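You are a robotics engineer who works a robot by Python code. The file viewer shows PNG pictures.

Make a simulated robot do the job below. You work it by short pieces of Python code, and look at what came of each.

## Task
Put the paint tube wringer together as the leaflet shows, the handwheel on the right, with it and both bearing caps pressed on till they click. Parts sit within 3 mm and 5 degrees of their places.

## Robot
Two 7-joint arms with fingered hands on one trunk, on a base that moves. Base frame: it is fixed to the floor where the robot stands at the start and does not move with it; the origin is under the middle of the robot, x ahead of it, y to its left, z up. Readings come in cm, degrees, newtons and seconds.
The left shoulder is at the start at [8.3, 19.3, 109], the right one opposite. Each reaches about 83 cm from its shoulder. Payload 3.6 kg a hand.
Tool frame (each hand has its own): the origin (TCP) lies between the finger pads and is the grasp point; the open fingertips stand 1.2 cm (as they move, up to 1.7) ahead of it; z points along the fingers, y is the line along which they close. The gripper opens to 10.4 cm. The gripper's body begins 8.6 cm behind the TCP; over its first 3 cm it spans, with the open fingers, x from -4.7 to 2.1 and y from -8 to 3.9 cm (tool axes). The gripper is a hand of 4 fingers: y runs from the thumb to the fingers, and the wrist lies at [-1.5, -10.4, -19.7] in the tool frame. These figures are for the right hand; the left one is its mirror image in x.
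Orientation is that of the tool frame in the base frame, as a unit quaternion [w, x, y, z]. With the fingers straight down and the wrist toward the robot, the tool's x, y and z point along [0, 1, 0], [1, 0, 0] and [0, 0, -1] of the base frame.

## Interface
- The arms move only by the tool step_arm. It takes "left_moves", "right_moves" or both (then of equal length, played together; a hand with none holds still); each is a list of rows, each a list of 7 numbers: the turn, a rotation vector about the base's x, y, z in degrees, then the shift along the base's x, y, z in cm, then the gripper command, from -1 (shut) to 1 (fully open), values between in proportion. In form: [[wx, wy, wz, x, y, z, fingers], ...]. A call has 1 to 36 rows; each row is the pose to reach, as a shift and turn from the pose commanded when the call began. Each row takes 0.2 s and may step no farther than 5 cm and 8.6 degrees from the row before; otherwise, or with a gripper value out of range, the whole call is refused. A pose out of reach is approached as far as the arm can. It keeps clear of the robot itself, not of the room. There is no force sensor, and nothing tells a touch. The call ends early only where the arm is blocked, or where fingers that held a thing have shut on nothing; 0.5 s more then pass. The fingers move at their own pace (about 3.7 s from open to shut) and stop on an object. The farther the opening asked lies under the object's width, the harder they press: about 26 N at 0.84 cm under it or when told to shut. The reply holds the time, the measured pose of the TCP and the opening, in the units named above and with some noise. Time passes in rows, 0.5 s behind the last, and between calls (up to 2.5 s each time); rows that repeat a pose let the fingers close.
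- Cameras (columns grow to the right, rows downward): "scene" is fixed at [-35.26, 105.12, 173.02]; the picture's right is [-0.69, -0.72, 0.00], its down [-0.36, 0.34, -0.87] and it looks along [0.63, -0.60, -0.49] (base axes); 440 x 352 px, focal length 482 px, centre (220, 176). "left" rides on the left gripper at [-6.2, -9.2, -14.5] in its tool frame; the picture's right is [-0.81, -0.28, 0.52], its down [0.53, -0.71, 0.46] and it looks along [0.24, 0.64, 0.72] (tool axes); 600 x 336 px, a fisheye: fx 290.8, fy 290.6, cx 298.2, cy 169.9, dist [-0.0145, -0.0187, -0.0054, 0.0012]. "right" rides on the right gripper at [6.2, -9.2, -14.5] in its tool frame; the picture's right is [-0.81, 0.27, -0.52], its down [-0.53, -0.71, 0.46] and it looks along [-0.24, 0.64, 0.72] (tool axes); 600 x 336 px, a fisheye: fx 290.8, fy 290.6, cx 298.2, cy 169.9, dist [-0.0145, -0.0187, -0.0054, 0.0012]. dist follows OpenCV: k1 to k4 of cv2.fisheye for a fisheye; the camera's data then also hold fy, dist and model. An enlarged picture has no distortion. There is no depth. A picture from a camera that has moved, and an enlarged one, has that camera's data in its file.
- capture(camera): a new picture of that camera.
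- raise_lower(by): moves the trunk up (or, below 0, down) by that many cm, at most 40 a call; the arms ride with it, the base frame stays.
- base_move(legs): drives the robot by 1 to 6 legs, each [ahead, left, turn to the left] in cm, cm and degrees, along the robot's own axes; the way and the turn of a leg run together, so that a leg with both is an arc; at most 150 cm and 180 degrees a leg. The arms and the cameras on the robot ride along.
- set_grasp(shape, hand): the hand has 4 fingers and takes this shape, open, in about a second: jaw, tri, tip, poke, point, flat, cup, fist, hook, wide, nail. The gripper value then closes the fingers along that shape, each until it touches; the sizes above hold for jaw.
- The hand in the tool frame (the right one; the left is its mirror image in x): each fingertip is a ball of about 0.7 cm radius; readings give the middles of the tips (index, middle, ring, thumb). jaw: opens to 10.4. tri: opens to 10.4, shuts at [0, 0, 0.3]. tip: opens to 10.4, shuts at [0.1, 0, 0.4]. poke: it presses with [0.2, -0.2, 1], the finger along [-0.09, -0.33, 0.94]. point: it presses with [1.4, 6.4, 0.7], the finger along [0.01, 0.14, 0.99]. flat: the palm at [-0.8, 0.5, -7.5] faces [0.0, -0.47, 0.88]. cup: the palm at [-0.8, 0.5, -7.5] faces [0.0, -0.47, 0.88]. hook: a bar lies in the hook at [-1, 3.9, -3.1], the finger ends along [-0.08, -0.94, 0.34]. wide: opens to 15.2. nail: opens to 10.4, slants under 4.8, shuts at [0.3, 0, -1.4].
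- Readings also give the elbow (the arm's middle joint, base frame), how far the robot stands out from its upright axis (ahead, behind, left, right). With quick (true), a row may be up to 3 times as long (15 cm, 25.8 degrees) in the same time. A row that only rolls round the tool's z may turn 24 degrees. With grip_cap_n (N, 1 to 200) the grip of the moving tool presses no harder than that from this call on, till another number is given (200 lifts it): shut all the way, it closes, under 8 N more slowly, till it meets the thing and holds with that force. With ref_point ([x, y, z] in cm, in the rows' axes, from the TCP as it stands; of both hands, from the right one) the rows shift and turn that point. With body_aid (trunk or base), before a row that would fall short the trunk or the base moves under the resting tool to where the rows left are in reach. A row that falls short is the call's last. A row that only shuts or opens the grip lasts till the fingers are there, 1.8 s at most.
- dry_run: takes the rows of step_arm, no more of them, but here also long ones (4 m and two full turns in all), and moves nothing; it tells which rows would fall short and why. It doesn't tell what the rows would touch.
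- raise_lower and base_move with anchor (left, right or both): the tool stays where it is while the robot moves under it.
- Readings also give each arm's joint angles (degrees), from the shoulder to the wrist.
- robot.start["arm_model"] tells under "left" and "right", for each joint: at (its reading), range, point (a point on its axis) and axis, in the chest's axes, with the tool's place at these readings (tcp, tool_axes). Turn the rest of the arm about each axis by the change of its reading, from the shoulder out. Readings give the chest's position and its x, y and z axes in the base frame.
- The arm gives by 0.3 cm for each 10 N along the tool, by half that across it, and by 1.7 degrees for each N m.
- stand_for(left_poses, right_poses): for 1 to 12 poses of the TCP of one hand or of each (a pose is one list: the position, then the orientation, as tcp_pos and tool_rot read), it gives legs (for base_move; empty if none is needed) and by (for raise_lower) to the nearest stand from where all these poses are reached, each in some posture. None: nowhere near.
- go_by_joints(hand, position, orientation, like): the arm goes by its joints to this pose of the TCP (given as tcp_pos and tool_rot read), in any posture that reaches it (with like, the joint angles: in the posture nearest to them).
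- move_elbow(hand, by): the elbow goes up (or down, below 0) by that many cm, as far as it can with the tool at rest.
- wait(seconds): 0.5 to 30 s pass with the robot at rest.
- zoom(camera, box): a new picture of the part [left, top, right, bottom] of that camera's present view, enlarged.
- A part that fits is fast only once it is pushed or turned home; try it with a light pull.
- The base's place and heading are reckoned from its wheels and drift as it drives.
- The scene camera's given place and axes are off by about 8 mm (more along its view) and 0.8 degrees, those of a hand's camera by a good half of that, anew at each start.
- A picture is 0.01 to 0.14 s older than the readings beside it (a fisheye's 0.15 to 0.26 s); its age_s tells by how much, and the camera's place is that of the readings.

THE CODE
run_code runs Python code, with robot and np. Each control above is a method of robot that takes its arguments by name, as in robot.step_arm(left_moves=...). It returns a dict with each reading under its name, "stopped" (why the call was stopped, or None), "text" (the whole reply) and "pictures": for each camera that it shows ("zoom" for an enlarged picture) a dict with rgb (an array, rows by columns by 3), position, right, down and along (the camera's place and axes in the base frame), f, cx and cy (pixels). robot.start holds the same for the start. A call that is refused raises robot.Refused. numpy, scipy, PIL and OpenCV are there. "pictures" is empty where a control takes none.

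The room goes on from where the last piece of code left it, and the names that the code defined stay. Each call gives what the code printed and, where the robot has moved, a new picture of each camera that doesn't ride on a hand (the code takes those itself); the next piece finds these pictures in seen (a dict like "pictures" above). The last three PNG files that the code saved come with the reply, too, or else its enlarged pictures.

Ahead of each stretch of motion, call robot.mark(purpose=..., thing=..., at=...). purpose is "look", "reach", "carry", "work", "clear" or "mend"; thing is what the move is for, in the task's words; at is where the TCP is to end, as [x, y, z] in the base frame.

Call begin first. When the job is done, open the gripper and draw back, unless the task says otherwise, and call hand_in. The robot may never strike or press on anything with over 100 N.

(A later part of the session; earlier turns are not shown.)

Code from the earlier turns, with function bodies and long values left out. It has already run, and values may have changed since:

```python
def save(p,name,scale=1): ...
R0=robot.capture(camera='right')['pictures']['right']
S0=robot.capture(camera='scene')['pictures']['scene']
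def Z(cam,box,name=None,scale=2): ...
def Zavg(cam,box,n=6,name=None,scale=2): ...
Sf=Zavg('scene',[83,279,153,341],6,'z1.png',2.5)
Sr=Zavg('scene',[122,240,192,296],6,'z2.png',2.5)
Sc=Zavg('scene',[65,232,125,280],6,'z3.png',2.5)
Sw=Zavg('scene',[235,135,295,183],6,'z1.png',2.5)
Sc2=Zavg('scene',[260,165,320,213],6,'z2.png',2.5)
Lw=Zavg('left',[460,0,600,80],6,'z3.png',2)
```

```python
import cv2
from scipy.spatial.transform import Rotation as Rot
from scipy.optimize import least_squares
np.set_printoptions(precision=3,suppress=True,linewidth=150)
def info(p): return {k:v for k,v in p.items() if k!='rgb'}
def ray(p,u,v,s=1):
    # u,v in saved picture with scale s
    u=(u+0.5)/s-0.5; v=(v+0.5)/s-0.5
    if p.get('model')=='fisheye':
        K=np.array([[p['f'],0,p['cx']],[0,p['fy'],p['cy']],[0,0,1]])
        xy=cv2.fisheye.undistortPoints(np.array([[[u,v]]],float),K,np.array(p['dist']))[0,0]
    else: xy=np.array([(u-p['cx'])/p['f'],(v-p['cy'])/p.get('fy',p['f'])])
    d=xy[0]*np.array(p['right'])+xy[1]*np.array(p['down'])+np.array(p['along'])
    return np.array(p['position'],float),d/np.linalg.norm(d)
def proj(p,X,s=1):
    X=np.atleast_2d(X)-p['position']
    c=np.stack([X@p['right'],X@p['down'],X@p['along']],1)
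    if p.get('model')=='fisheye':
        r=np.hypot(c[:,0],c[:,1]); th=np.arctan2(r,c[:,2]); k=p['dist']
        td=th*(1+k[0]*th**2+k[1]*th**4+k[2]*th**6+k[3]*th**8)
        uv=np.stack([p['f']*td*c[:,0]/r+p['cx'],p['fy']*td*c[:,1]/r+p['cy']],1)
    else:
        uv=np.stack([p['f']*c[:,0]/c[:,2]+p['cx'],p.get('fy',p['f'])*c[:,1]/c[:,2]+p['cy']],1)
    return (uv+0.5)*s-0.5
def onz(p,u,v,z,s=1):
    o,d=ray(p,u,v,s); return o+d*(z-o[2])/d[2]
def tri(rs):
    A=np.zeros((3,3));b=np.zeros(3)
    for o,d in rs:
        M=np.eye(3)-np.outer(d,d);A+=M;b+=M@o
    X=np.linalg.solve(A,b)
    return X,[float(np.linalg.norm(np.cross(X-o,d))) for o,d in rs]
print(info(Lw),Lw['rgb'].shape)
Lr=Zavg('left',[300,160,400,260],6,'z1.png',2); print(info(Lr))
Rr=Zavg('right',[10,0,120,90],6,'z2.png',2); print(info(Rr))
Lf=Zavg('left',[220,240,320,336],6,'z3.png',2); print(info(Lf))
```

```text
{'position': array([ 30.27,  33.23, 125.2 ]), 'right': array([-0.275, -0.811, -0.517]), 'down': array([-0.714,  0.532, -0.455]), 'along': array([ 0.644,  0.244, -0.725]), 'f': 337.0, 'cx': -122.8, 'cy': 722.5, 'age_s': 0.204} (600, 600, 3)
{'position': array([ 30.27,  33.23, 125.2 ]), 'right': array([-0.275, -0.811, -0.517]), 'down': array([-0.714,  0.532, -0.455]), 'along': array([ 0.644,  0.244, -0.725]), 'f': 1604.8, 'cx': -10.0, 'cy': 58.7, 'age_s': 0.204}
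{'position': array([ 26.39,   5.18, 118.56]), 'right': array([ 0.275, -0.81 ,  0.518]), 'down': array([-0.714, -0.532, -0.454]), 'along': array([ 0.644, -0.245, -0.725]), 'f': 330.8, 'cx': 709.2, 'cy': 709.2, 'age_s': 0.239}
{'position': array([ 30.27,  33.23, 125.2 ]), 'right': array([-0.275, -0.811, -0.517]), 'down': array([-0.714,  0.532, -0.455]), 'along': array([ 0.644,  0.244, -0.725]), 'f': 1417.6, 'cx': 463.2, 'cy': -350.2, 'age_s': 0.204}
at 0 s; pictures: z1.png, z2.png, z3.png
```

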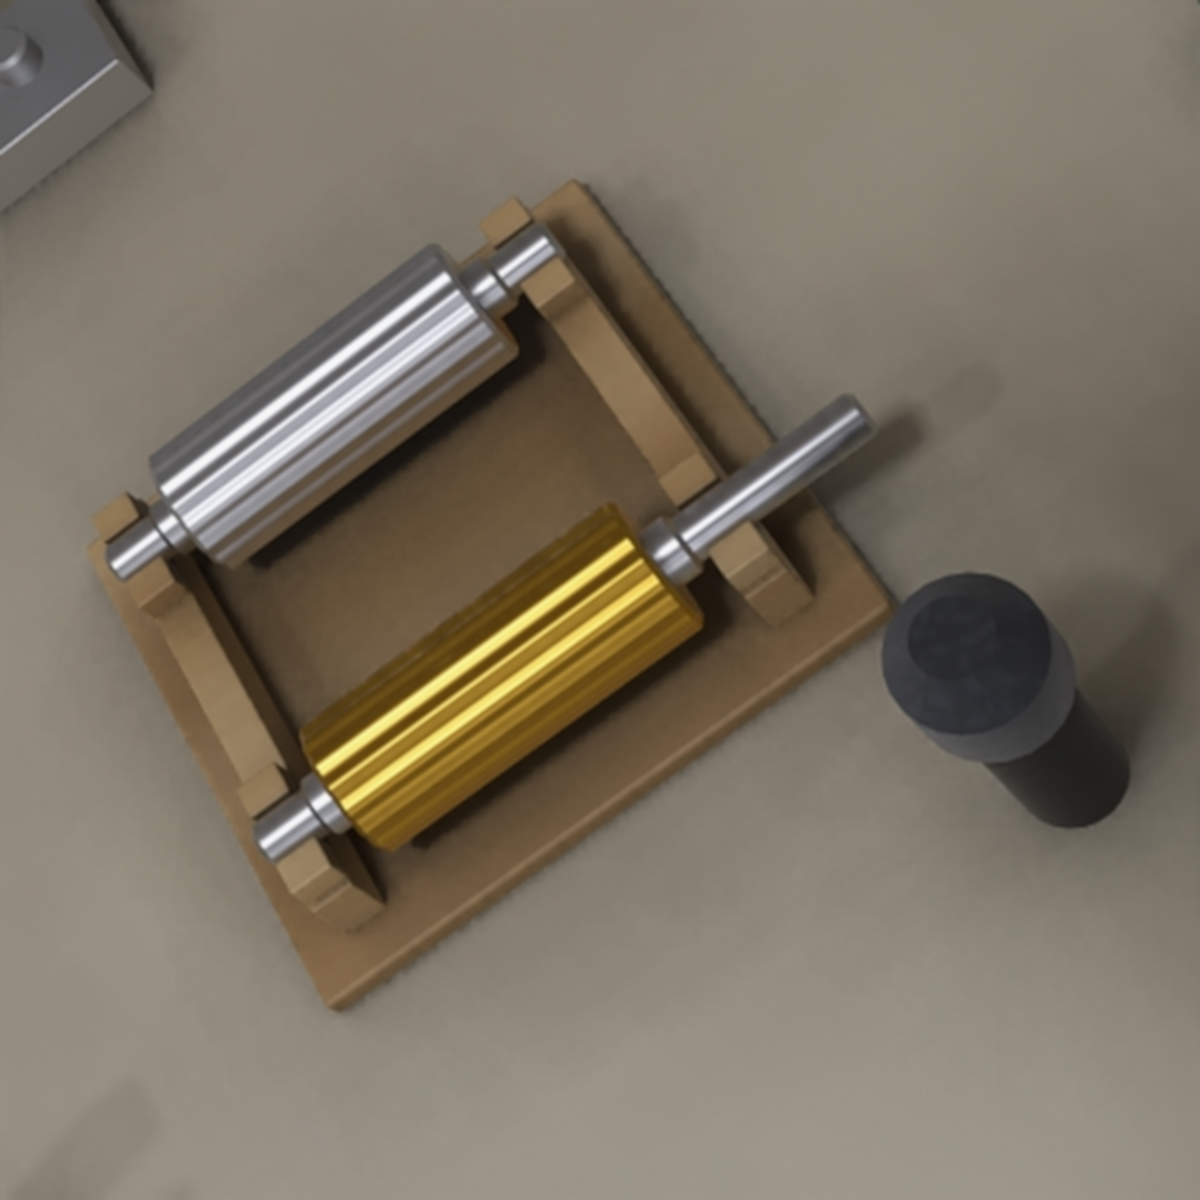

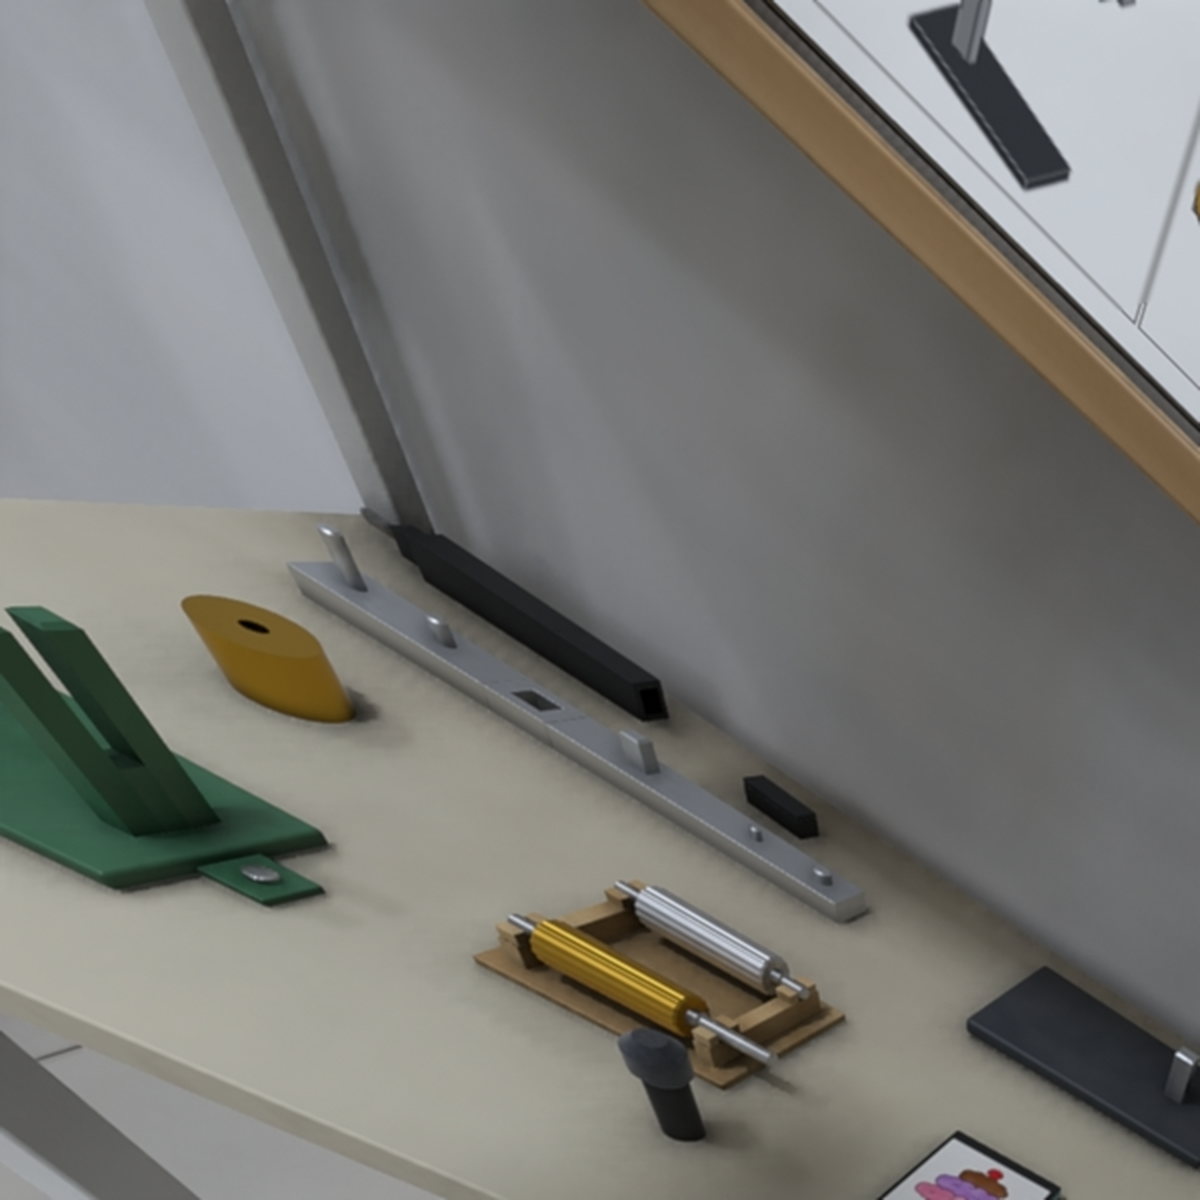

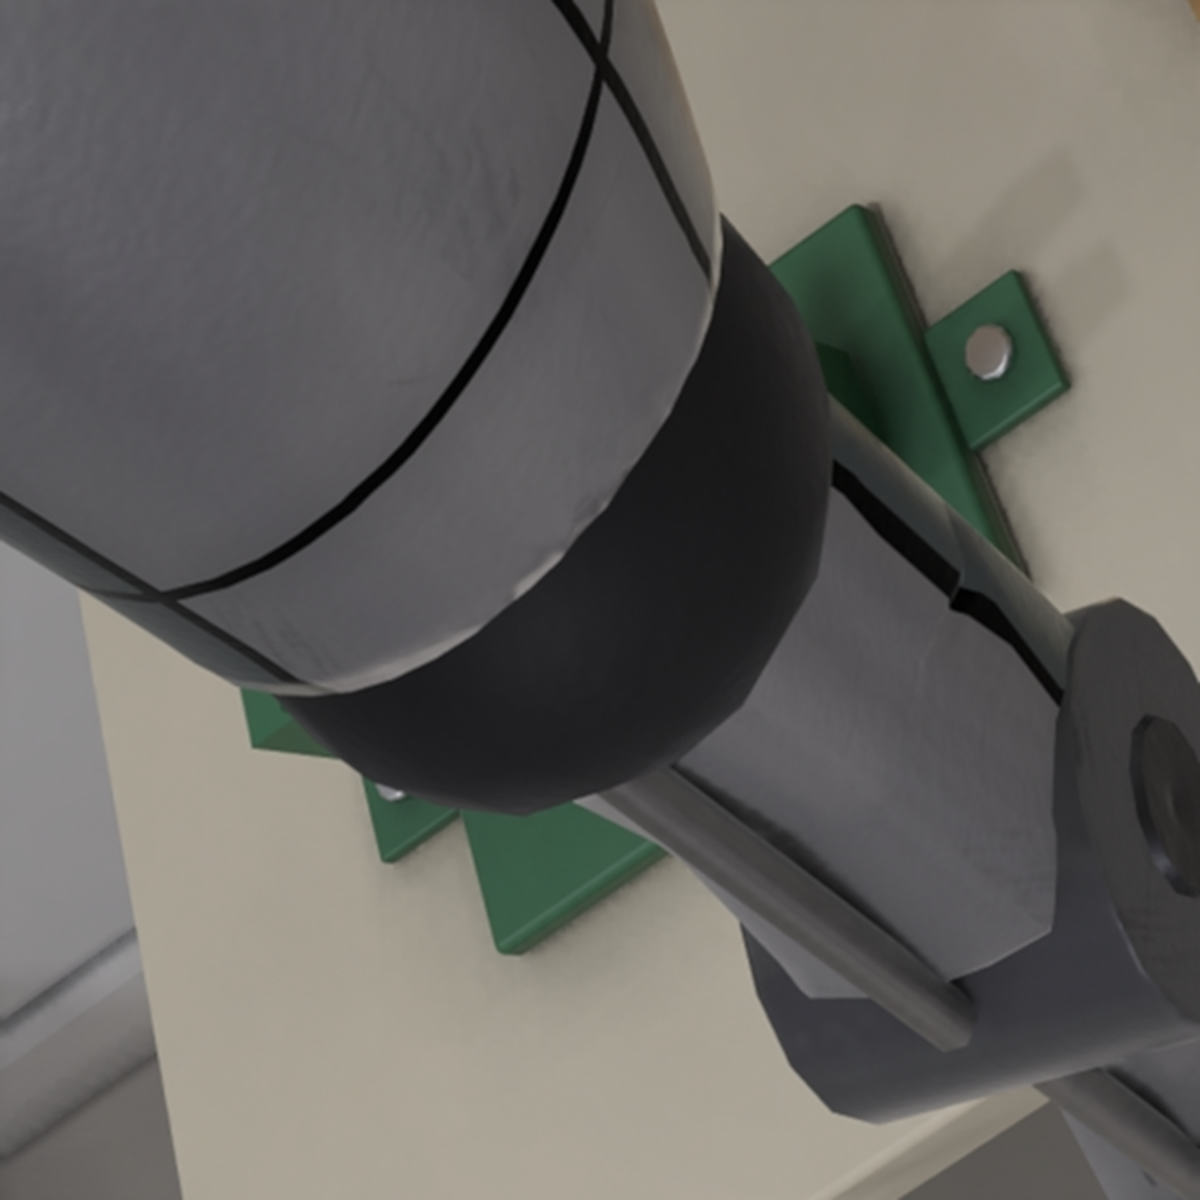

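```python
def T(*obs):
    X,e=tri([ray(p,u,v,s) for p,u,v,s in obs]); return X,np.round(e,2)
print('tray FL',T((Sr,486,727,2.5),(Lr,333,1003,2),(Rr,474,958,2)))
print('tray FR',T((Sr,902,420,2.5),(Lr,888,603,2),(Rr,724,1080,2)))
print('tray BL',T((Sr,118,497,2.5),(Lr,88,548,2)))
print('tray BR',T((Rr,843,1014,2),(Lr,576,181,2)))
print('screwR',T((Sf,857,304,2.5),(Lf,987,350,2),(Rr,259,873,2)))
print('tab R front',T((Sf,938,320,2.5),(Lf,1068,384,2),(Rr,265,900,2)))
print('tab R back',T((Sf,856,264,2.5),(Lf,1014,271,2),(Rr,322,888,2)))
print('tab L front',T((Sf,256,836,2.5),(Lf,386,858,2)))
print('weight hole',T((Sf,46,218,2.5),(Rr,254,626,2)))
print('brass end',T((Sr,878,264,2.5),(Lr,862,410,2),(Rr,772,1059,2)))
print('brass L',T((Sr,434,582,2.5),(Lr,262,843,2),(Rr,511,918,2)))
print('steel L',T((Sr,214,446,2.5),(Lr,113,563,2),(Rr,618,885,2)))
print('steel R',T((Sr,572,197,2.5),(Lr,552,240,2),(Rr,806,995,2)))
print('wheel',T((Lw,489,798,2),(Sw,300,375,2.5)))
print('cap2 top',T((Lw,820,1030,2),(Sc2,577,577,2.5)))
print('cap1 top',T((Rr,779,797,2),(Sc,472,380,2.5)))
```

```text
tray FL (array([51.284, 48.198, 80.052]), array([0.05, 0.25, 0.21]))
tray FR (array([52.602, 37.657, 80.198]), array([0.06, 0.38, 0.41]))
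tray BL (array([60.675, 49.458, 80.164]), array([0.16, 0.16]))
tray BR (array([62.129, 38.832, 80.025]), array([0.29, 0.29]))
screwR (array([49.055, 54.248, 80.319]), array([0.07, 0.22, 0.17]))
tab R front (array([48.054, 53.162, 79.972]), array([0.02, 0.29, 0.29]))
tab R back (array([50.269, 53.448, 79.971]), array([0.06, 0.26, 0.21]))
tab L front (array([46.09 , 69.06 , 79.835]), array([0.08, 0.08]))
weight hole (array([59.744, 65.056, 82.482]), array([0.14, 0.14]))
brass end (array([54.602, 36.413, 81.881]), array([0.1 , 0.32, 0.24]))
brass L (array([53.247, 47.736, 81.917]), array([0.02, 0.22, 0.21]))
steel L (array([59.078, 48.412, 81.905]), array([0.02, 0.23, 0.25]))
steel R (array([60.217, 39.317, 81.785]), array([0.15, 0.37, 0.25]))
wheel (array([ 57.306,   2.855, 102.809]), array([0.13, 0.13]))
cap2 top (array([ 52.291, -13.436,  82.413]), array([0.26, 0.26]))
cap1 top (array([75.218, 53.576, 81.237]), array([0.11, 0.11]))
at 0 s; pictures: none, as the robot has not moved
```

```python
zt=79.6
print('wheel L',onz(Lw,489,798,zt+2.2,2),'S',onz(Sw,330,372,zt+2.2,2.5))
print('cap2',onz(Lw,820,1030,zt+1.8,2),onz(Sc2,577,577,zt+1.8,2.5), onz(R0,636,435,zt+1.8,2))
print('cap2 corners',[onz(Sc2,u,v,zt,2.5) for u,v in[(489,661),(671,657)]])
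print('cap1 corners',[onz(Sc,u,v,zt,2.5) for u,v in[(361,477),(415,521),(601,425)]])
print('table front',[onz(S0,u,v,zt,3) for u,v in[(412,1056),(700,785),(965,577)]])
print('table left',[onz(S0,u,v,zt,3) for u,v in[(30,892),(220,1056)]])
print('table back',[onz(S0,u,v,zt,3) for u,v in[(200,780),(400,665),(560,575)]])
print('right wall', onz(Sw,400,410,zt,2.5),onz(Sw,1100,657,zt,2.5),onz(Sc2,1100,265,zt,2.5), onz(Lw,600,780,zt,2),onz(Lw,1190,778,zt,2))
print('back wall',onz(Lw,0,1160,zt,2),onz(Lw,400,830,zt,2),onz(Rr,900,860,zt,2))
print('post',onz(Lw,436,802,zt,2),onz(Lw,480,785,zt,2))
# shelf front edge: line intersection of planes
def plane(p,a,b,s):
    o,d1=ray(p,*a,s);_,d2=ray(p,*b,s);n=np.cross(d1,d2);n/=np.linalg.norm(n);return n,n@o
n1,c1=plane(S0,(55,660),(867,264),3)
n2,c2=plane(Lw,(0,752),(835,0),2)
n3,c3=plane(Rr,(718,0),(1200,452),2)
for y in(-20,30,70):
    for (na,ca),(nb,cb) in [((n1,c1),(n2,c2)),((n1,c1),(n3,c3))]:
        print(np.linalg.solve([na,nb,[0,1,0]],[ca,cb,y]))
print('frame base corners',[onz(Sf,u,v,zt,2.5) for u,v in[(178,632),(456,843),(952,460)]])
print('post foot',[onz(Sf,u,v,zt+0.8,2.5) for u,v in[(311,625),(421,707),(462,675),(666,365),(772,439),(811,409)]])
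Sb=Zavg('scene',[0,150,110,320],3,'z1.png',2.5)
```

```text
wheel L [ 82.82  -25.432  81.8  ] S [ 84.538 -28.49   81.8  ]
cap2 [ 52.829 -14.174  81.4  ] [ 53.324 -15.161  81.4  ] [ 52.858 -13.686  81.4  ]
cap2 corners [array([ 54.282, -13.821,  79.6  ]), array([ 51.898, -16.525,  79.6  ])]
cap1 corners [array([76.034, 55.363, 79.6  ]), array([74.416, 55.303, 79.6  ]), array([74.477, 51.779, 79.6  ])]
table front [array([36.118, 64.34 , 79.6  ]), array([43.869, 24.015, 79.6  ]), array([ 49.343, -28.008,  79.6  ])]
table left [array([75.35, 78.7 , 79.6 ]), array([46.714, 75.416, 79.6  ])]
table back [array([79.141, 59.761, 79.6  ]), array([81.981, 33.615, 79.6  ]), array([84.433,  7.981, 79.6  ])]
right wall [ 84.997 -31.464  79.6  ] [ 66.41  -33.817  79.6  ] [ 55.319 -35.362  79.6  ] [ 79.83  -30.828  79.6  ] [ 55.663 -33.398  79.6  ]
back wall [83.852 15.737 79.6  ] [ 88.823 -24.48   79.6  ] [80.147 48.937 79.6  ]
post [ 89.035 -27.53   79.6  ] [ 87.472 -29.532  79.6  ]
[ 74.24  -20.    110.508]
[ 69.418 -20.    113.741]
[ 63.339  30.    113.462]
[ 64.241  30.    112.858]
[ 54.619  70.    115.825]
[ 60.099  70.    112.152]
frame base corners [array([51.469, 67.508, 79.6  ]), array([43.857, 66.549, 79.6  ]), array([45.26 , 54.936, 79.6  ])]
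post foot [array([49.229, 66.026, 80.4  ]), array([46.226, 65.648, 80.4  ]), array([46.36 , 64.719, 80.4  ]), array([50.229, 57.794, 80.4  ]), array([47.294, 57.452, 80.4  ]), array([47.424, 56.491, 80.4  ])]
at 0 s; pictures: z1.png
```

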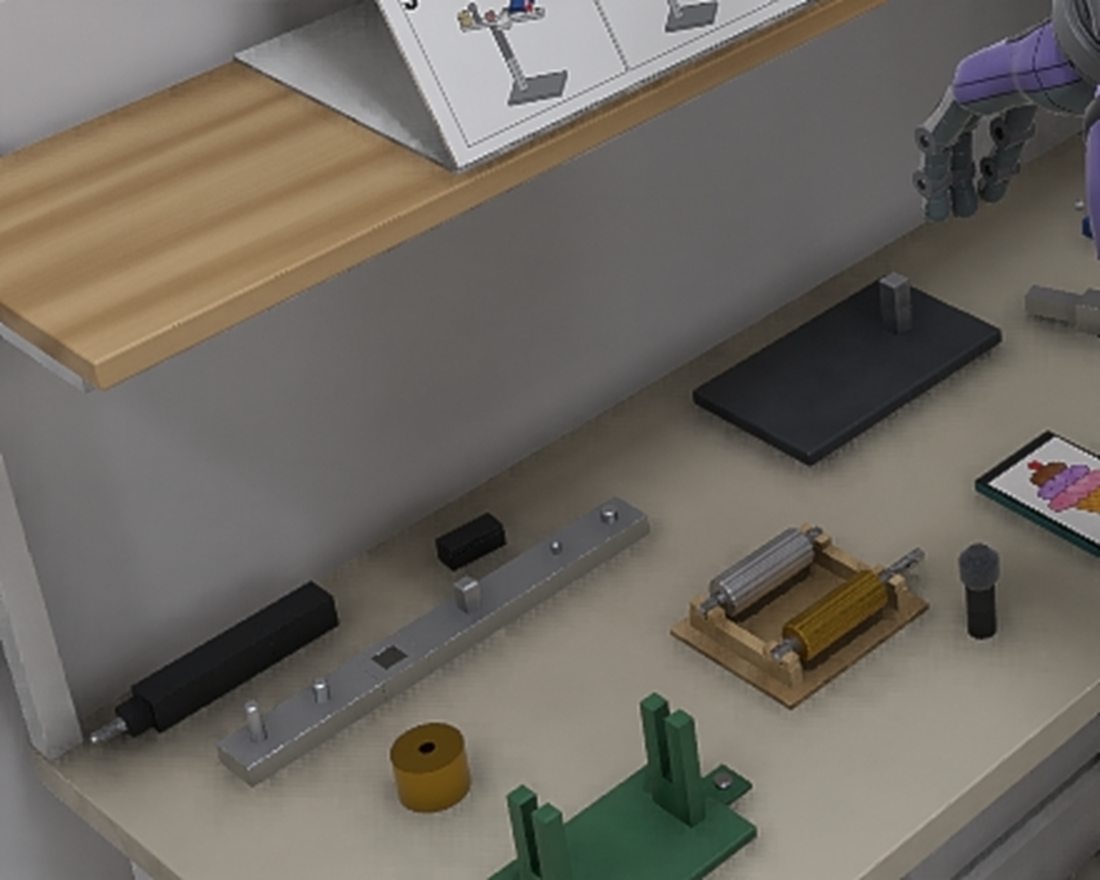

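```python
Sfl=Zavg('scene',[270,250,440,352],3,'z1.png',2.5)
Sh=Zavg('scene',[285,85,385,185],3,'z2.png',2.5)
Rsh=Zavg('right',[400,40,530,150],3,'z3.png',2)
```

```text
at 0 s; pictures: z1.png, z2.png, z3.png
```

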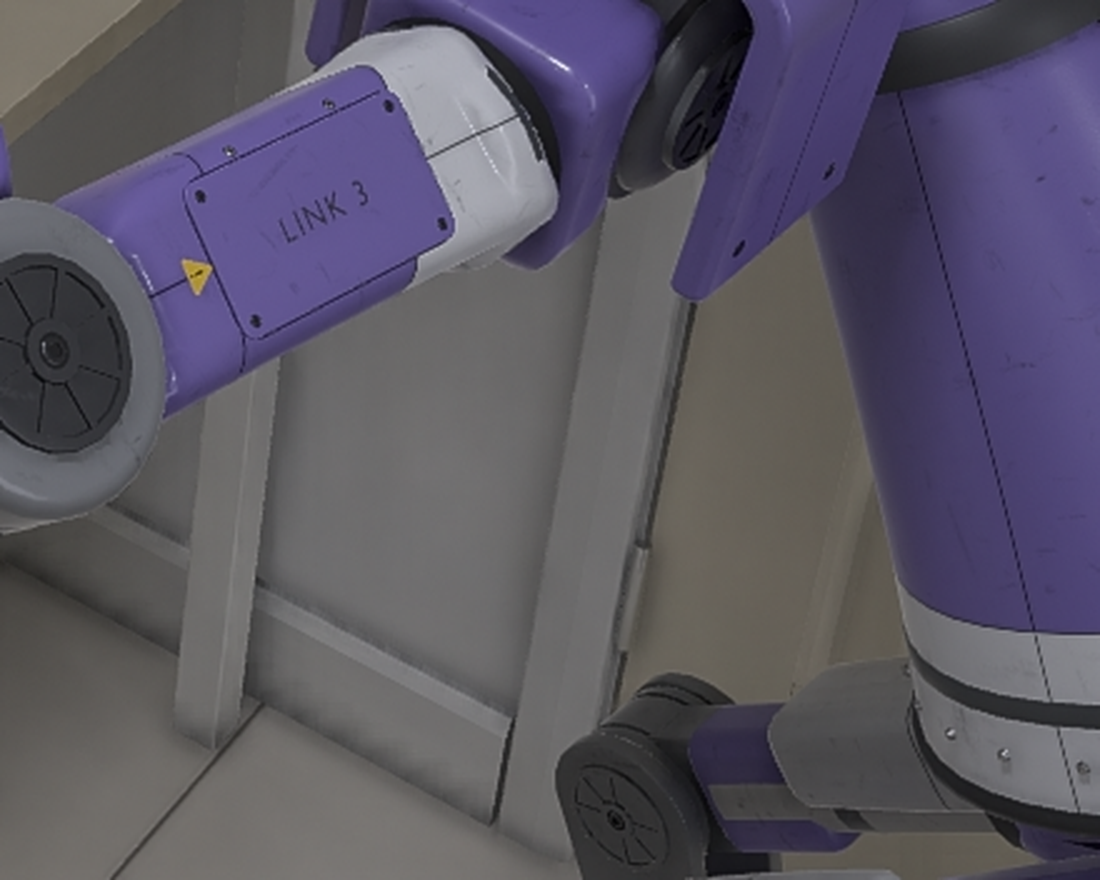

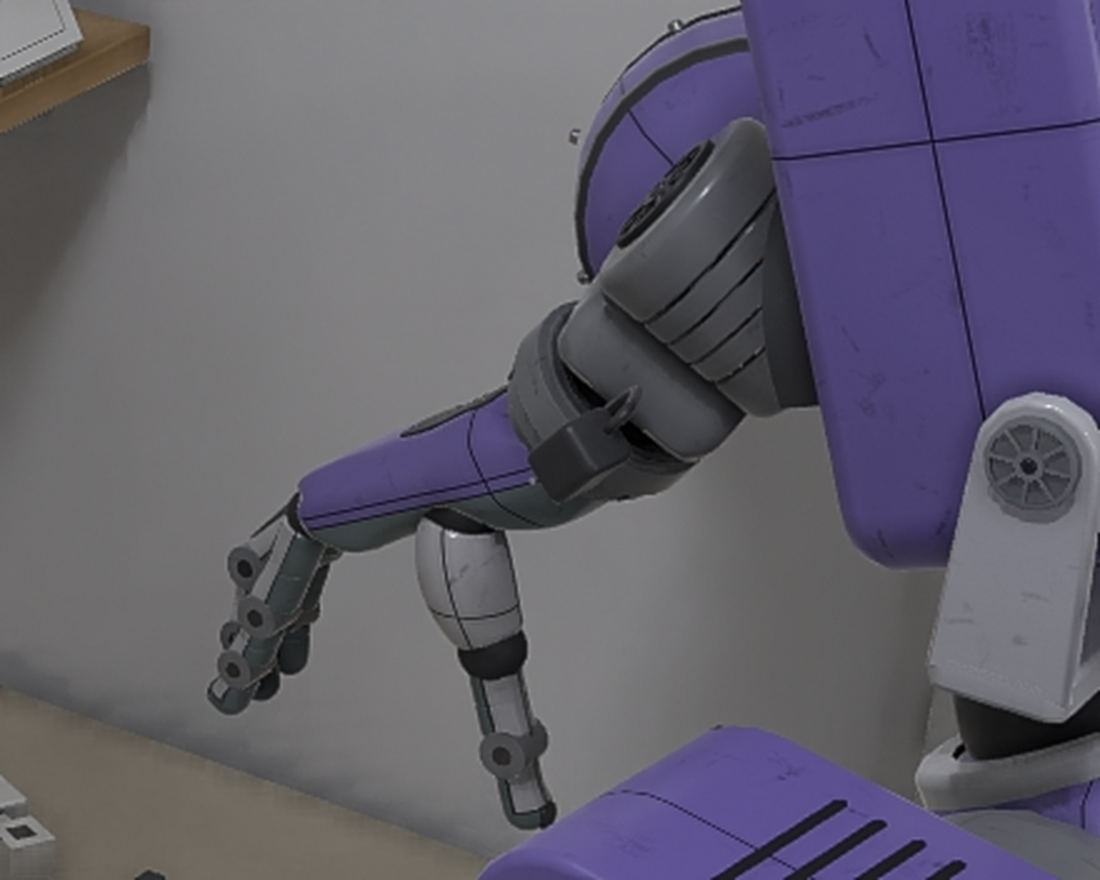

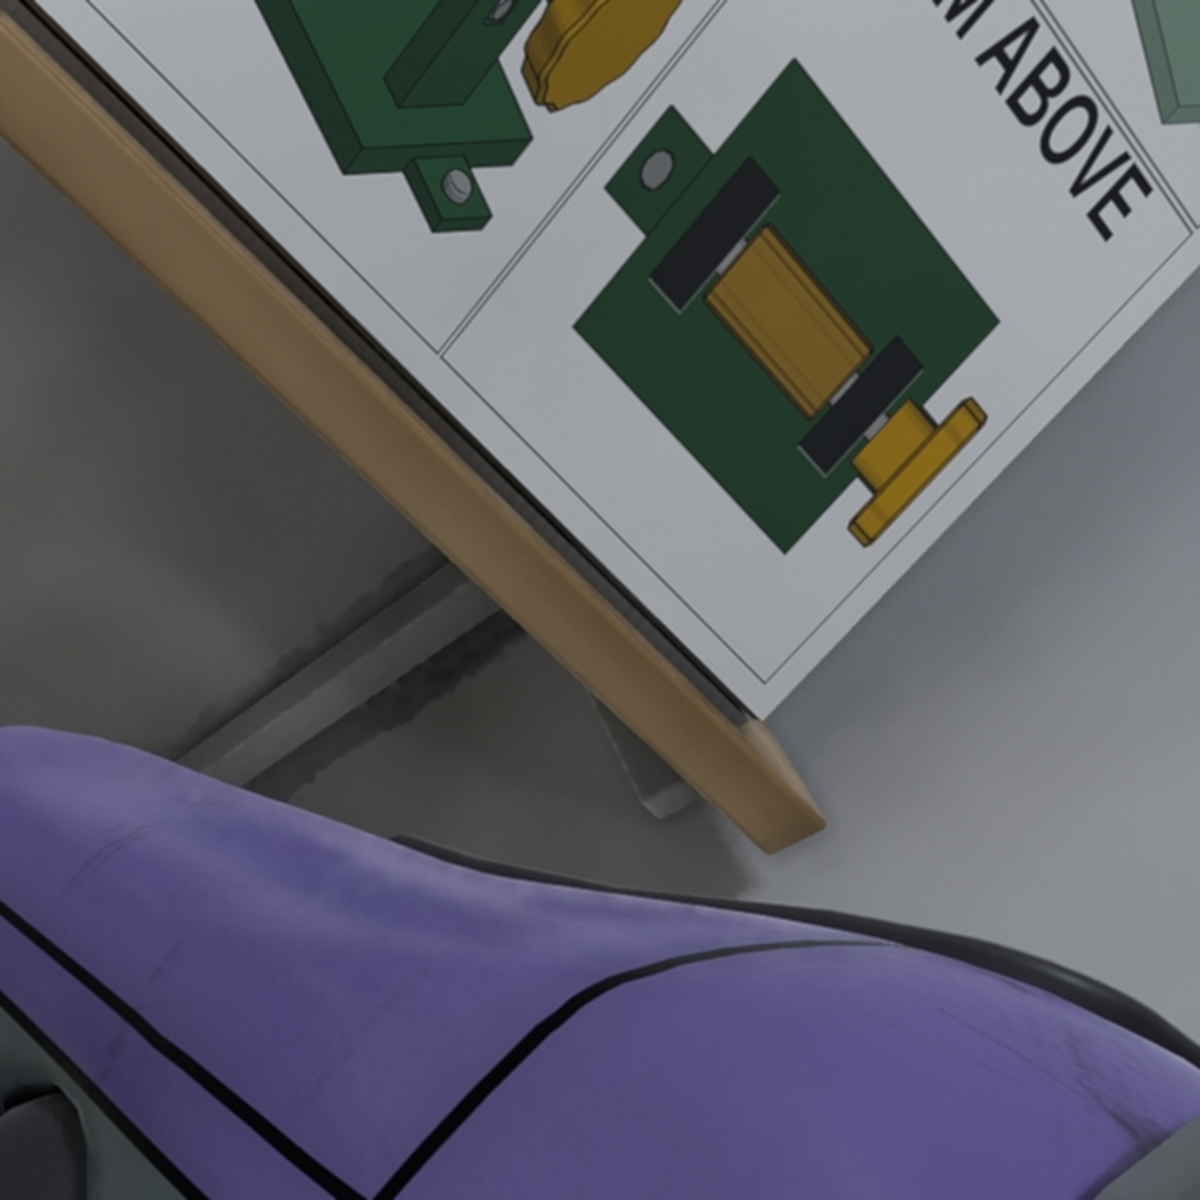

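```python
th=np.radians(6.7); U=np.array([np.cos(th),np.sin(th),0]); V=np.array([-np.sin(th),np.cos(th),0]); W=np.array([0,0,1.])
def uv(X): X=np.array(X); return np.array([X@U,X@V,X[...,2]]).T
def xyz(u,v,z): return u*U+v*V+z*W
X,e=T((Sh,150,27,2.5),(Rsh,826,825,2)); print('shelf top corner',X,uv(X),e)
X,e=T((Sh,150,62,2.5),(Rsh,771,854,2)); print('shelf bottom corner',X,uv(X),e)
print('shelf left corner',uv(onz(Sb,99,366,X[2]+1.8,2.5)))
for u,v in[(10,565),(262,703),(492,823),(560,860),(215,750),(175,728),(243,718)]: print('floor',uv(onz(Sfl,u,v,0,2.5)))
for X in [onz(Lw,600,780,zt,2),onz(Lw,1190,778,zt,2),onz(Sw,400,410,zt,2.5),onz(Sc2,1100,265,zt,2.5),onz(S0,700,785,zt,3),onz(Sc2,1100,512,zt,2.5),onz(Sf,1100,680,zt,2.5),onz(Lw,0,1160,zt,2),onz(Lw,400,830,zt,2),onz(Rr,900,860,zt,2),onz(Sc,0,510,zt,2.5),onz(Sc,860,0,zt,2.5)]: print(uv(X))
print('wheel',uv(onz(Lw,489,798,zt+2.2,2)),'cap1',uv([75.2,53.6,81.3]),'cap2',uv([52.9,-14,81.3]))
print('mic',T((Sr,1057,250,2.5),(Lr,955,640,2),(Rr,652,1040,2)),uv(onz(Lr,1072,772,zt,2)))
print('elbow',uv(robot.start['right_elbow']))
AM=robot.start['arm_model']
def fk_chest(hand,q):
    m=AM[hand]; R=np.eye(3); t=np.zeros(3); pts=[]
    for i in range(7):
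        p=np.array(m['point'][i]); a=np.array(m['axis'][i]); a=a/np.linalg.norm(a)
        pts.append(R@p+t)
        Ri=Rot.from_rotvec(a*np.radians(q[i]-m['at'][i])).as_matrix()
        t=R@(p-Ri@p)+t; R=R@Ri
    return R@np.array(m['tcp'])+t, R@np.array(m['tool_axes']).T, np.array(pts)
def chest(r): return np.array(r['chest position']),np.array(r['chest axes']).T
def fk(hand,q,ch):
    p,R,pts=fk_chest(hand,q); return ch[1]@p+ch[0],ch[1]@R,pts@ch[1].T+ch[0]
for h in('left','right'): print(fk(h,robot.start[h+'_joint angles'],chest(robot.start)))
```

```text
shelf top corner [ 72.476 -33.925 112.565] [ 68.023 -42.149 112.565] [0.16 0.16]
shelf bottom corner [ 72.082 -33.612 111.183] [ 67.668 -41.792 111.183] [0.15 0.15]
shelf left corner [ 66.052  69.69  112.983]
floor [ 70.603 -44.628   0.   ]
floor [ 48.54  -44.762   0.   ]
floor [ 30.51  -45.353   0.   ]
floor [ 25.409 -45.397   0.   ]
floor [ 48.873 -38.736   0.   ]
floor [ 52.175 -38.675   0.   ]
floor [ 48.871 -42.632   0.   ]
[ 75.688 -39.931  79.6  ]
[ 51.386 -39.664  79.6  ]
[ 80.746 -41.165  79.6  ]
[ 50.815 -41.575  79.6  ]
[46.371 18.733 79.6  ]
[ 45.823 -32.69   79.6  ]
[45.376 51.256 79.6  ]
[85.115  5.847 79.6  ]
[ 85.36  -34.676  79.6  ]
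[85.309 39.252 79.6  ]
[85.848 50.414 79.6  ]
[86.08  32.278 79.6  ]
wheel [ 79.288 -34.921  81.8  ] cap1 [80.94 44.46 81.3 ] cap2 [ 50.905 -20.076  81.3  ]
mic (array([49.125, 36.516, 85.348]), array([0.19, 0.38, 0.25])) [52.811 30.797 79.6  ]
elbow [ 33.402 -32.368 117.65 ]
(array([ 39.395,  39.446, 110.642]), array([[ 0.   ,  1.   , -0.002],
       [ 1.   , -0.   ,  0.   ],
       [ 0.   , -0.002, -1.   ]]), array([[  8.293,  12.46 , 108.975],
       [  8.293,  19.26 , 108.975],
       [  8.317,  28.62 , 108.759],
       [ 10.377,  50.5  , 110.393],
       [ 16.928,  49.237, 117.385],
       [ 28.991,  40.943, 130.385],
       [ 32.298,  40.944, 125.985]]))
(array([ 35.486,  -1.083, 103.965]), array([[ 0.001,  1.   ,  0.001],
       [ 1.   , -0.001, -0.   ],
       [-0.   ,  0.001, -1.   ]]), array([[  8.293, -12.46 , 108.975],
       [  8.293, -19.26 , 108.975],
       [ 16.725, -22.686, 111.171],
       [ 37.036, -28.212, 117.669],
       [ 34.751, -19.283, 120.592],
       [ 25.018,  -2.566, 123.684],
       [ 28.337,  -2.576, 119.293]]))
at 0 s; pictures: none, as the robot has not moved
```

```python
# frame model: local a (toward wall), b (left), z above table
def Rz(d): return Rot.from_euler('z',d,degrees=True).as_matrix()
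def fpts(P):
    A,S,Bi,Bo,H,Hs,Hb=P
    return {
 'L_back_top_bo':(A,Bo,H),'L_back_top_bi':(A,Bi,H),'L_back_top_fi':(S,Bi,H),'L_back_top_fo':(S,Bo,H),
 'L_front_top_bo':(-S,Bo,H),'L_front_top_bi':(-S,Bi,H),'L_front_top_fi':(-A,Bi,H),'L_front_top_fo':(-A,Bo,H),
 'R_back_top_bi':(A,-Bi,H),'R_back_top_bo':(A,-Bo,H),'R_back_top_fo':(S,-Bo,H),'R_back_top_fi':(S,-Bi,H),
 'R_front_top_bi':(-S,-Bi,H),'R_front_top_bo':(-S,-Bo,H),'R_front_top_fo':(-A,-Bo,H),'R_front_top_fi':(-A,-Bi,H),
 'L_foot_bo':(A,Bo,Hb),'L_foot_fo':(-A,Bo,Hb),'L_foot_fi':(-A,Bi,Hb),'L_foot_bi':(A,Bi,Hb),'R_foot_bi':(A,-Bi,Hb),'R_foot_fi':(-A,-Bi,Hb),'R_foot_fo':(-A,-Bo,Hb),'R_foot_bo':(A,-Bo,Hb),
 'L_slot_bo':(S,Bo,Hs),'L_slot_fo':(-S,Bo,Hs),'L_slot_bi':(S,Bi,Hs),'L_slot_fi':(-S,Bi,Hs),'R_slot_bi':(S,-Bi,Hs),'R_slot_fi':(-S,-Bi,Hs),'R_slot_bo':(S,-Bo,Hs),'R_slot_fo':(-S,-Bo,Hs)}
oSf={'L_back_top_bo':(263,351),'L_back_top_bi':(307,319),'L_back_top_fi':(346,347),'L_back_top_fo':(302,379),
 'L_front_top_bo':(333,401),'L_front_top_bi':(377,369),'L_front_top_fi':(417,397),'L_front_top_fo':(373,429),
 'R_back_top_bi':(628,95),'R_back_top_bo':(669,66),'R_back_top_fo':(708,92),'R_back_top_fi':(667,121),
 'R_front_top_bi':(698,141),'R_front_top_bo':(739,112),'R_front_top_fo':(777,137),'R_front_top_fi':(737,167),
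 'L_foot_bo':(311,625),'L_foot_fo':(421,707),'L_foot_fi':(462,675),'R_foot_bi':(666,365),'R_foot_fi':(772,439),'R_foot_fo':(811,409),
 'L_slot_bo':(334,560),'L_slot_fo':(361,581),'R_slot_bi':(692,298),'R_slot_fi':(720,318)}
def res(x):
    F=fpts(list(x[3:])+[0.7]); R=Rz(x[2])
    return np.concatenate([proj(Sf,R@np.array(F[k])+[x[0],x[1],zt],2.5)[0]-oSf[k] for k in oSf])
s=least_squares(res,[48.3,61.2,7,1.5,.4,3.65,4.65,8,3]); print(s.x,np.std(s.fun))
# leaflet from above
src=np.float32([[573,327],[795,58],[1000,322],[785,553]]); dst=np.float32([[-3.85,5.85],[3.85,5.85],[3.85,-5.85],[-3.85,-5.85]])
Hm=cv2.getPerspectiveTransform(src,dst)
for n,pp in dict(capL=[(649,280),(751,155),(781,190),(680,314)],capR=[(798,447),(898,335),(925,367),(826,476)],roller=[(705,297),(768,223),(873,350),(810,420)],hub=[(851,463),(909,398),(937,428),(877,493)],disc=[(847,528),(971,397),(988,417),(866,548)]).items():
    print(n,cv2.perspectiveTransform(np.float32([pp]),Hm)[0].tolist())

def q2R(q): return Rot.from_quat([q[1],q[2],q[3],q[0]]).as_matrix()
def R2q(R): q=Rot.from_matrix(R).as_quat(); return [float(q[3]),float(q[0]),float(q[1]),float(q[2])]
RD=np.array([[0,1,0],[1,0,0],[0,0,-1.]])
def Rdown(yaw): return Rz(yaw)@RD
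last=robot.start
def meas(h): return np.array(last[h+'_tcp_pos']),q2R(last[h+'_tool_rot'])
cmd={h:list(meas(h))+[1.0] for h in('left','right')}
def gw(w): return float(np.clip(2*w/10.4-1,-1,1))
from scipy.ndimage import gaussian_filter1d
from scipy.spatial.transform import Slerp
def plan(start,wps,v=3.5,w=6.5,blend=0.6,n=None):
    # wps: list of (pos,R,grip); None keeps. returns list of (pos,R,g) per row
    P=[np.array(start[0],float)];Rs=[start[1]];G=[start[2]]
    for p,R,g in wps:
        P.append(P[-1] if p is None else np.array(p,float));Rs.append(Rs[-1] if R is None else R);G.append(G[-1] if g is None else g)
    d=[max(np.linalg.norm(P[i+1]-P[i])/v,np.degrees(Rot.from_matrix(Rs[i+1]@Rs[i].T).magnitude())/w,1e-3) for i in range(len(wps))]
    S=np.r_[0,np.cumsum(d)];Lt=S[-1]
    ss=np.linspace(0,Lt,600)
    Q=Slerp(S,Rot.from_matrix(Rs))(np.clip(ss,0,Lt)).as_quat()
    for i in range(1,len(Q)):
        if Q[i]@Q[i-1]<0:Q[i]*=-1
    X=np.c_[np.stack([np.interp(ss,S,np.array(P)[:,k]) for k in range(3)],1),Q,np.interp(ss,S,G)]
    if len(wps)>1 and blend>0:
        Xp=np.r_[2*X[0]-X[:0:-1],X,2*X[-1]-X[-2::-1]]
        X=gaussian_filter1d(Xp,min(blend/Lt*600,140),axis=0)[599:1199]
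    ramp=2.5
    if n is None: n=int(max(2,np.ceil(Lt+min(ramp,Lt+0.5))))
    t=np.arange(n)+0.5; vel=np.minimum(1,np.minimum(t,n-t)/ramp); s=np.cumsum(vel)/vel.sum()*Lt
    out=[]
    for si in s:
        x=np.array([np.interp(si,ss,X[:,k]) for k in range(8)])
        out.append((x[:3],Rot.from_quat(x[3:7]).as_matrix(),float(np.clip(x[7],-1,1))))
    return out
def rows(start,tr):
    return [[float(a) for a in np.r_[Rot.from_matrix(R@start[1].T).as_rotvec(degrees=True),p-start[0],g]] for p,R,g in tr]
def show(r,hs=('left','right')):
    print('t',r.get('clock'),'stopped:',r['stopped'],'chest',r.get('chest position'),'base',r.get('robot x, y, heading'))
    for h in hs:
        p=np.array(r[h+'_tcp_pos']);R=q2R(r[h+'_tool_rot'])
        print(h,'tcp',p,'uv',uv(p),'err',p-cmd[h][0],'rerr',Rot.from_matrix(R@cmd[h][1].T).as_rotvec(degrees=True),'w',r[h+'_gripper_width'])
        print('  q',r[h+'_joint angles'],'elbow uv',uv(r[h+'_elbow']),'tips',r[h+'_fingertips'])
def run(trs,quiet=False,**kw):
    global last
    r=robot.step_arm(**{h+'_moves':rows(cmd[h],tr) for h,tr in trs.items()},**kw)
    for h,tr in trs.items(): cmd[h]=list(tr[-1])
    last=r
    if not quiet: show(r,list(trs))
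    if r['stopped'] or 'short' in r['text']: print(r['text'])
    return r
def move(h,wps,v=3.5,w=6.5,blend=0.6,n=None,hold=0,**kw):
    tr=plan(cmd[h],wps,v,w,blend,n); return run({h:tr+[tr[-1]]*hold},**kw)
def dry(h,wps):
    tr=[];c=cmd[h]
    for p,R,g in wps:
        c=(c[0] if p is None else np.array(p,float),c[1] if R is None else R,c[2] if g is None else g);tr.append(c)
    r=robot.dry_run(**{h+'_moves':rows(cmd[h],tr)}); print(r['text']); return r
R7=Rdown(7)
r=dry('left',[([59.6,43.8,88],R7,0),([59.6,43.8,82],R7,0),([59.6,43.8,91],R7,0),([48.3,61,91],R7,0),([48.3,61,83],R7,0),([48.3,61,92],R7,0),([53.8,43,90],R7,0),([53.8,43,82],R7,0)])
print(r.keys())
```

```text
[48.406 61.238  7.189  1.486  0.406  3.669  4.631  7.374  3.05 ] 0.9218631602020171
capL [[-1.788387417793274, 4.859066963195801], [1.8004565238952637, 4.918830871582031], [1.823764681816101, 3.3670923709869385], [-1.7776851654052734, 3.2537121772766113]]
capR [[-1.7933037281036377, -3.3443405628204346], [1.794325828552246, -3.294261932373047], [1.809104561805725, -4.897012233734131], [-1.7545530796051025, -4.942468643188477]]
roller [[-1.0754345655441284, 2.967886447906494], [1.1274646520614624, 2.9688820838928223], [1.1142539978027344, -2.9720253944396973], [-1.1319352388381958, -2.9828877449035645]]
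hub [[-1.0728483200073242, -5.3254876136779785], [1.0406666994094849, -5.261725425720215], [1.09634268283844, -6.897502422332764], [-1.0796294212341309, -6.930201053619385]]
disc [[-2.238464117050171, -7.018064022064209], [2.209242820739746, -7.03969669342041], [2.224269390106201, -8.095486640930176], [-2.220627784729004, -8.17143726348877]]
every row is in reach
left fingertips at the last pose, as now bent (base frame): [[59.6, 43.0, 81.6], [59.5, 44.7, 81.5], [59.4, 46.4, 81.9], [47.9, 42.2, 81.7]]
dict_keys(['stopped', 'text', 'every row is in reach', 'left fingertips at the last pose, as now bent (base frame)', 'pictures'])
at 0 s; pictures: scene
```

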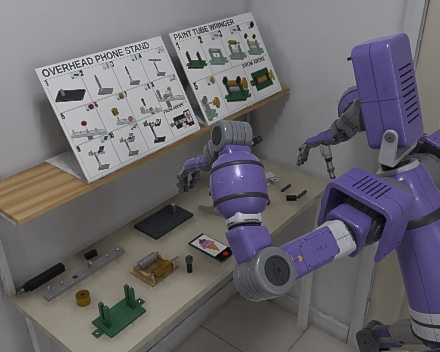

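```python
robot.mark(purpose='reach',thing='steel roller',at=[59.6,43.9,82.0])
last=robot.set_grasp(shape='tri',hand='left'); show(last); print(last['text'])
```

```text
t 0.9 stopped: None chest [6.61, -0.0, 110.07] base [-0.18, -0.15, 0.1]
left tcp [ 39.47  39.51 110.77] uv [ 43.81   34.635 110.77 ] err [-0.01  0.    0.  ] rerr [0. 0. 0.] w 10.22
  q [39.5, 88.7, 40.4, 115.9, 93.3, -99.3, 25.4] elbow uv [ 16.225  49.062 110.26 ] tips [[-0.73, 5.79, 0.26], [0.96, 5.89, 0.39], [2.51, -0.77, -5.08], [0.02, -5.91, 0.2]]
right tcp [ 35.44  -1.1  103.98] uv [ 35.07   -5.227 103.98 ] err [ 0.   -0.01  0.  ] rerr [0. 0. 0.] w 10.39
  q [137.8, 21.5, -66.3, 136.3, -94.4, 115.2, -70.5] elbow uv [ 33.402 -32.368 117.65 ] tips [[0.65, 5.8, 0.35], [-1.11, 5.91, 0.44], [-2.76, 5.8, -0.02], [-0.01, -5.91, 0.19]]
clock: 0.9
left_tcp_pos: [39.47, 39.51, 110.77]
left_tool_rot: [0.0, 0.707, 0.707, 0.0]
left_gripper_width: 10.22
left_shape: tri
left_fingertips: [[-0.73, 5.79, 0.26], [0.96, 5.89, 0.39], [2.51, -0.77, -5.08], [0.02, -5.91, 0.2]]
left_joint angles: [39.5, 88.7, 40.4, 115.9, 93.3, -99.3, 25.4]
left_elbow: [10.39, 50.62, 110.26]
right_tcp_pos: [35.44, -1.1, 103.98]
right_tool_rot: [0.0, 0.707, 0.707, 0.001]
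right_gripper_width: 10.39
right_shape: jaw
right_fingertips: [[0.65, 5.8, 0.35], [-1.11, 5.91, 0.44], [-2.76, 5.8, -0.02], [-0.01, -5.91, 0.19]]
right_joint angles: [137.8, 21.5, -66.3, 136.3, -94.4, 115.2, -70.5]
right_elbow: [36.95, -28.25, 117.65]
trunk travel left (down, up): [-32.1, 21.5]
robot x, y, heading: [-0.18, -0.15, 0.1]
stands out: [47.1, 28.0, 56.8, 35.5]
chest position: [6.61, -0.0, 110.07]
chest axes: [[0.8367, 0.0, -0.5477], [0.0, 1.0, 0.0], [0.5477, 0.0, 0.8367]]
at 1 s; pictures: scene
```

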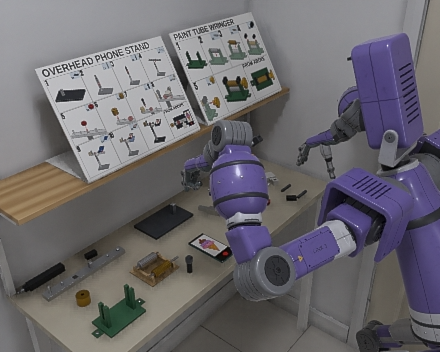

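```python
r=move('left',[([59.5,43.8,87.5],R7,gw(4.2))])
st1=last
L1=robot.capture(camera='left')['pictures']['left']; save(L1,'l.png',2)
S1=Zavg('scene',[112,205,202,296],4,'z1.png',2.5)
print(proj(L1,[[59.6,43.8,82],[48.4,61.2,87],[48.9,57.1,87]]))
```

```text
t 3.8 stopped: None chest [6.61, -0.0, 110.07] base [-0.18, -0.15, 0.1]
left tcp [59.48 43.76 87.46] uv [64.179 36.522 87.46 ] err [-0.02 -0.04 -0.04] rerr [-0.01   0.162 -0.029] w 4.14
  q [-15.4, 118.4, 26.4, 86.7, 92.5, -32.7, 30.0] elbow uv [ 27.361  43.152 117.65 ] tips [[-0.76, 2.82, 0.37], [0.89, 2.75, 0.45], [2.57, -0.68, -5.63], [-0.01, -2.97, 0.35]]
[[332.947 244.387]
 [157.02  394.278]
 [182.227 393.886]]
at 4 s; pictures: scene, l.png, z1.png
```

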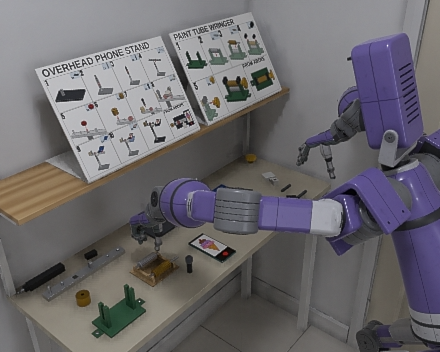

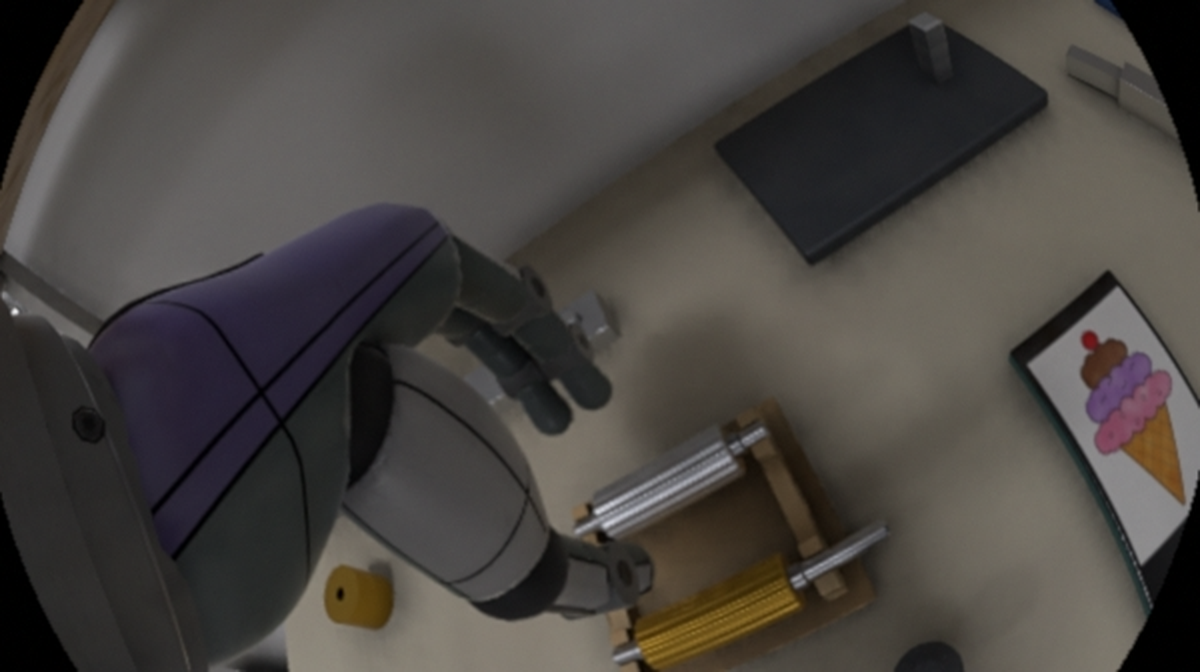

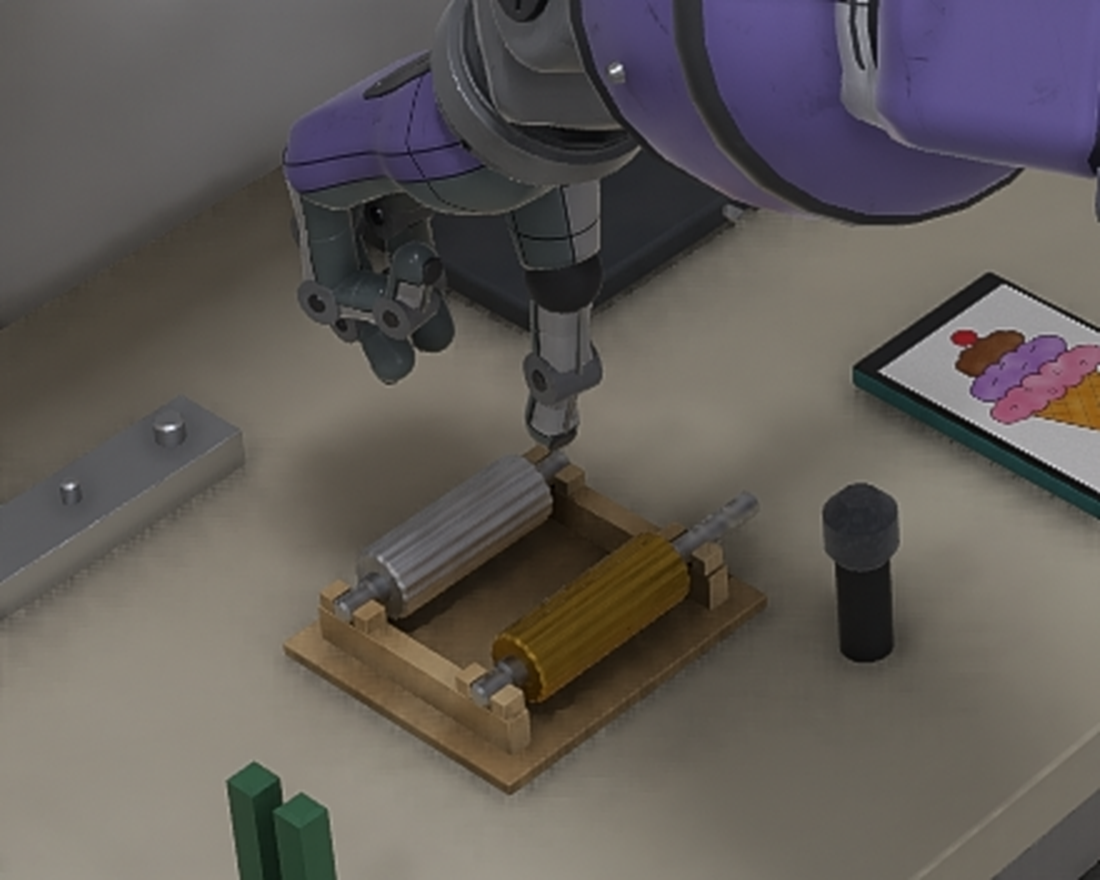

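```python
L1z=Zavg('left',[255,165,455,336],4,'z1.png',2); print(info(L1z))
S1z=Zavg('scene',[125,212,198,270],4,'z2.png',2.5)
Sw1=Zavg('scene',[215,130,288,188],4,'z3.png',2.5)
```

```text
{'position': array([ 51.23,  36.46, 102.  ]), 'right': array([-0.175, -0.838, -0.516]), 'down': array([-0.775,  0.441, -0.453]), 'along': array([ 0.607,  0.321, -0.727]), 'f': 684.1, 'cx': 116.3, 'cy': 50.0, 'age_s': 0.186}
at 4 s; pictures: z1.png, z2.png, z3.png
```

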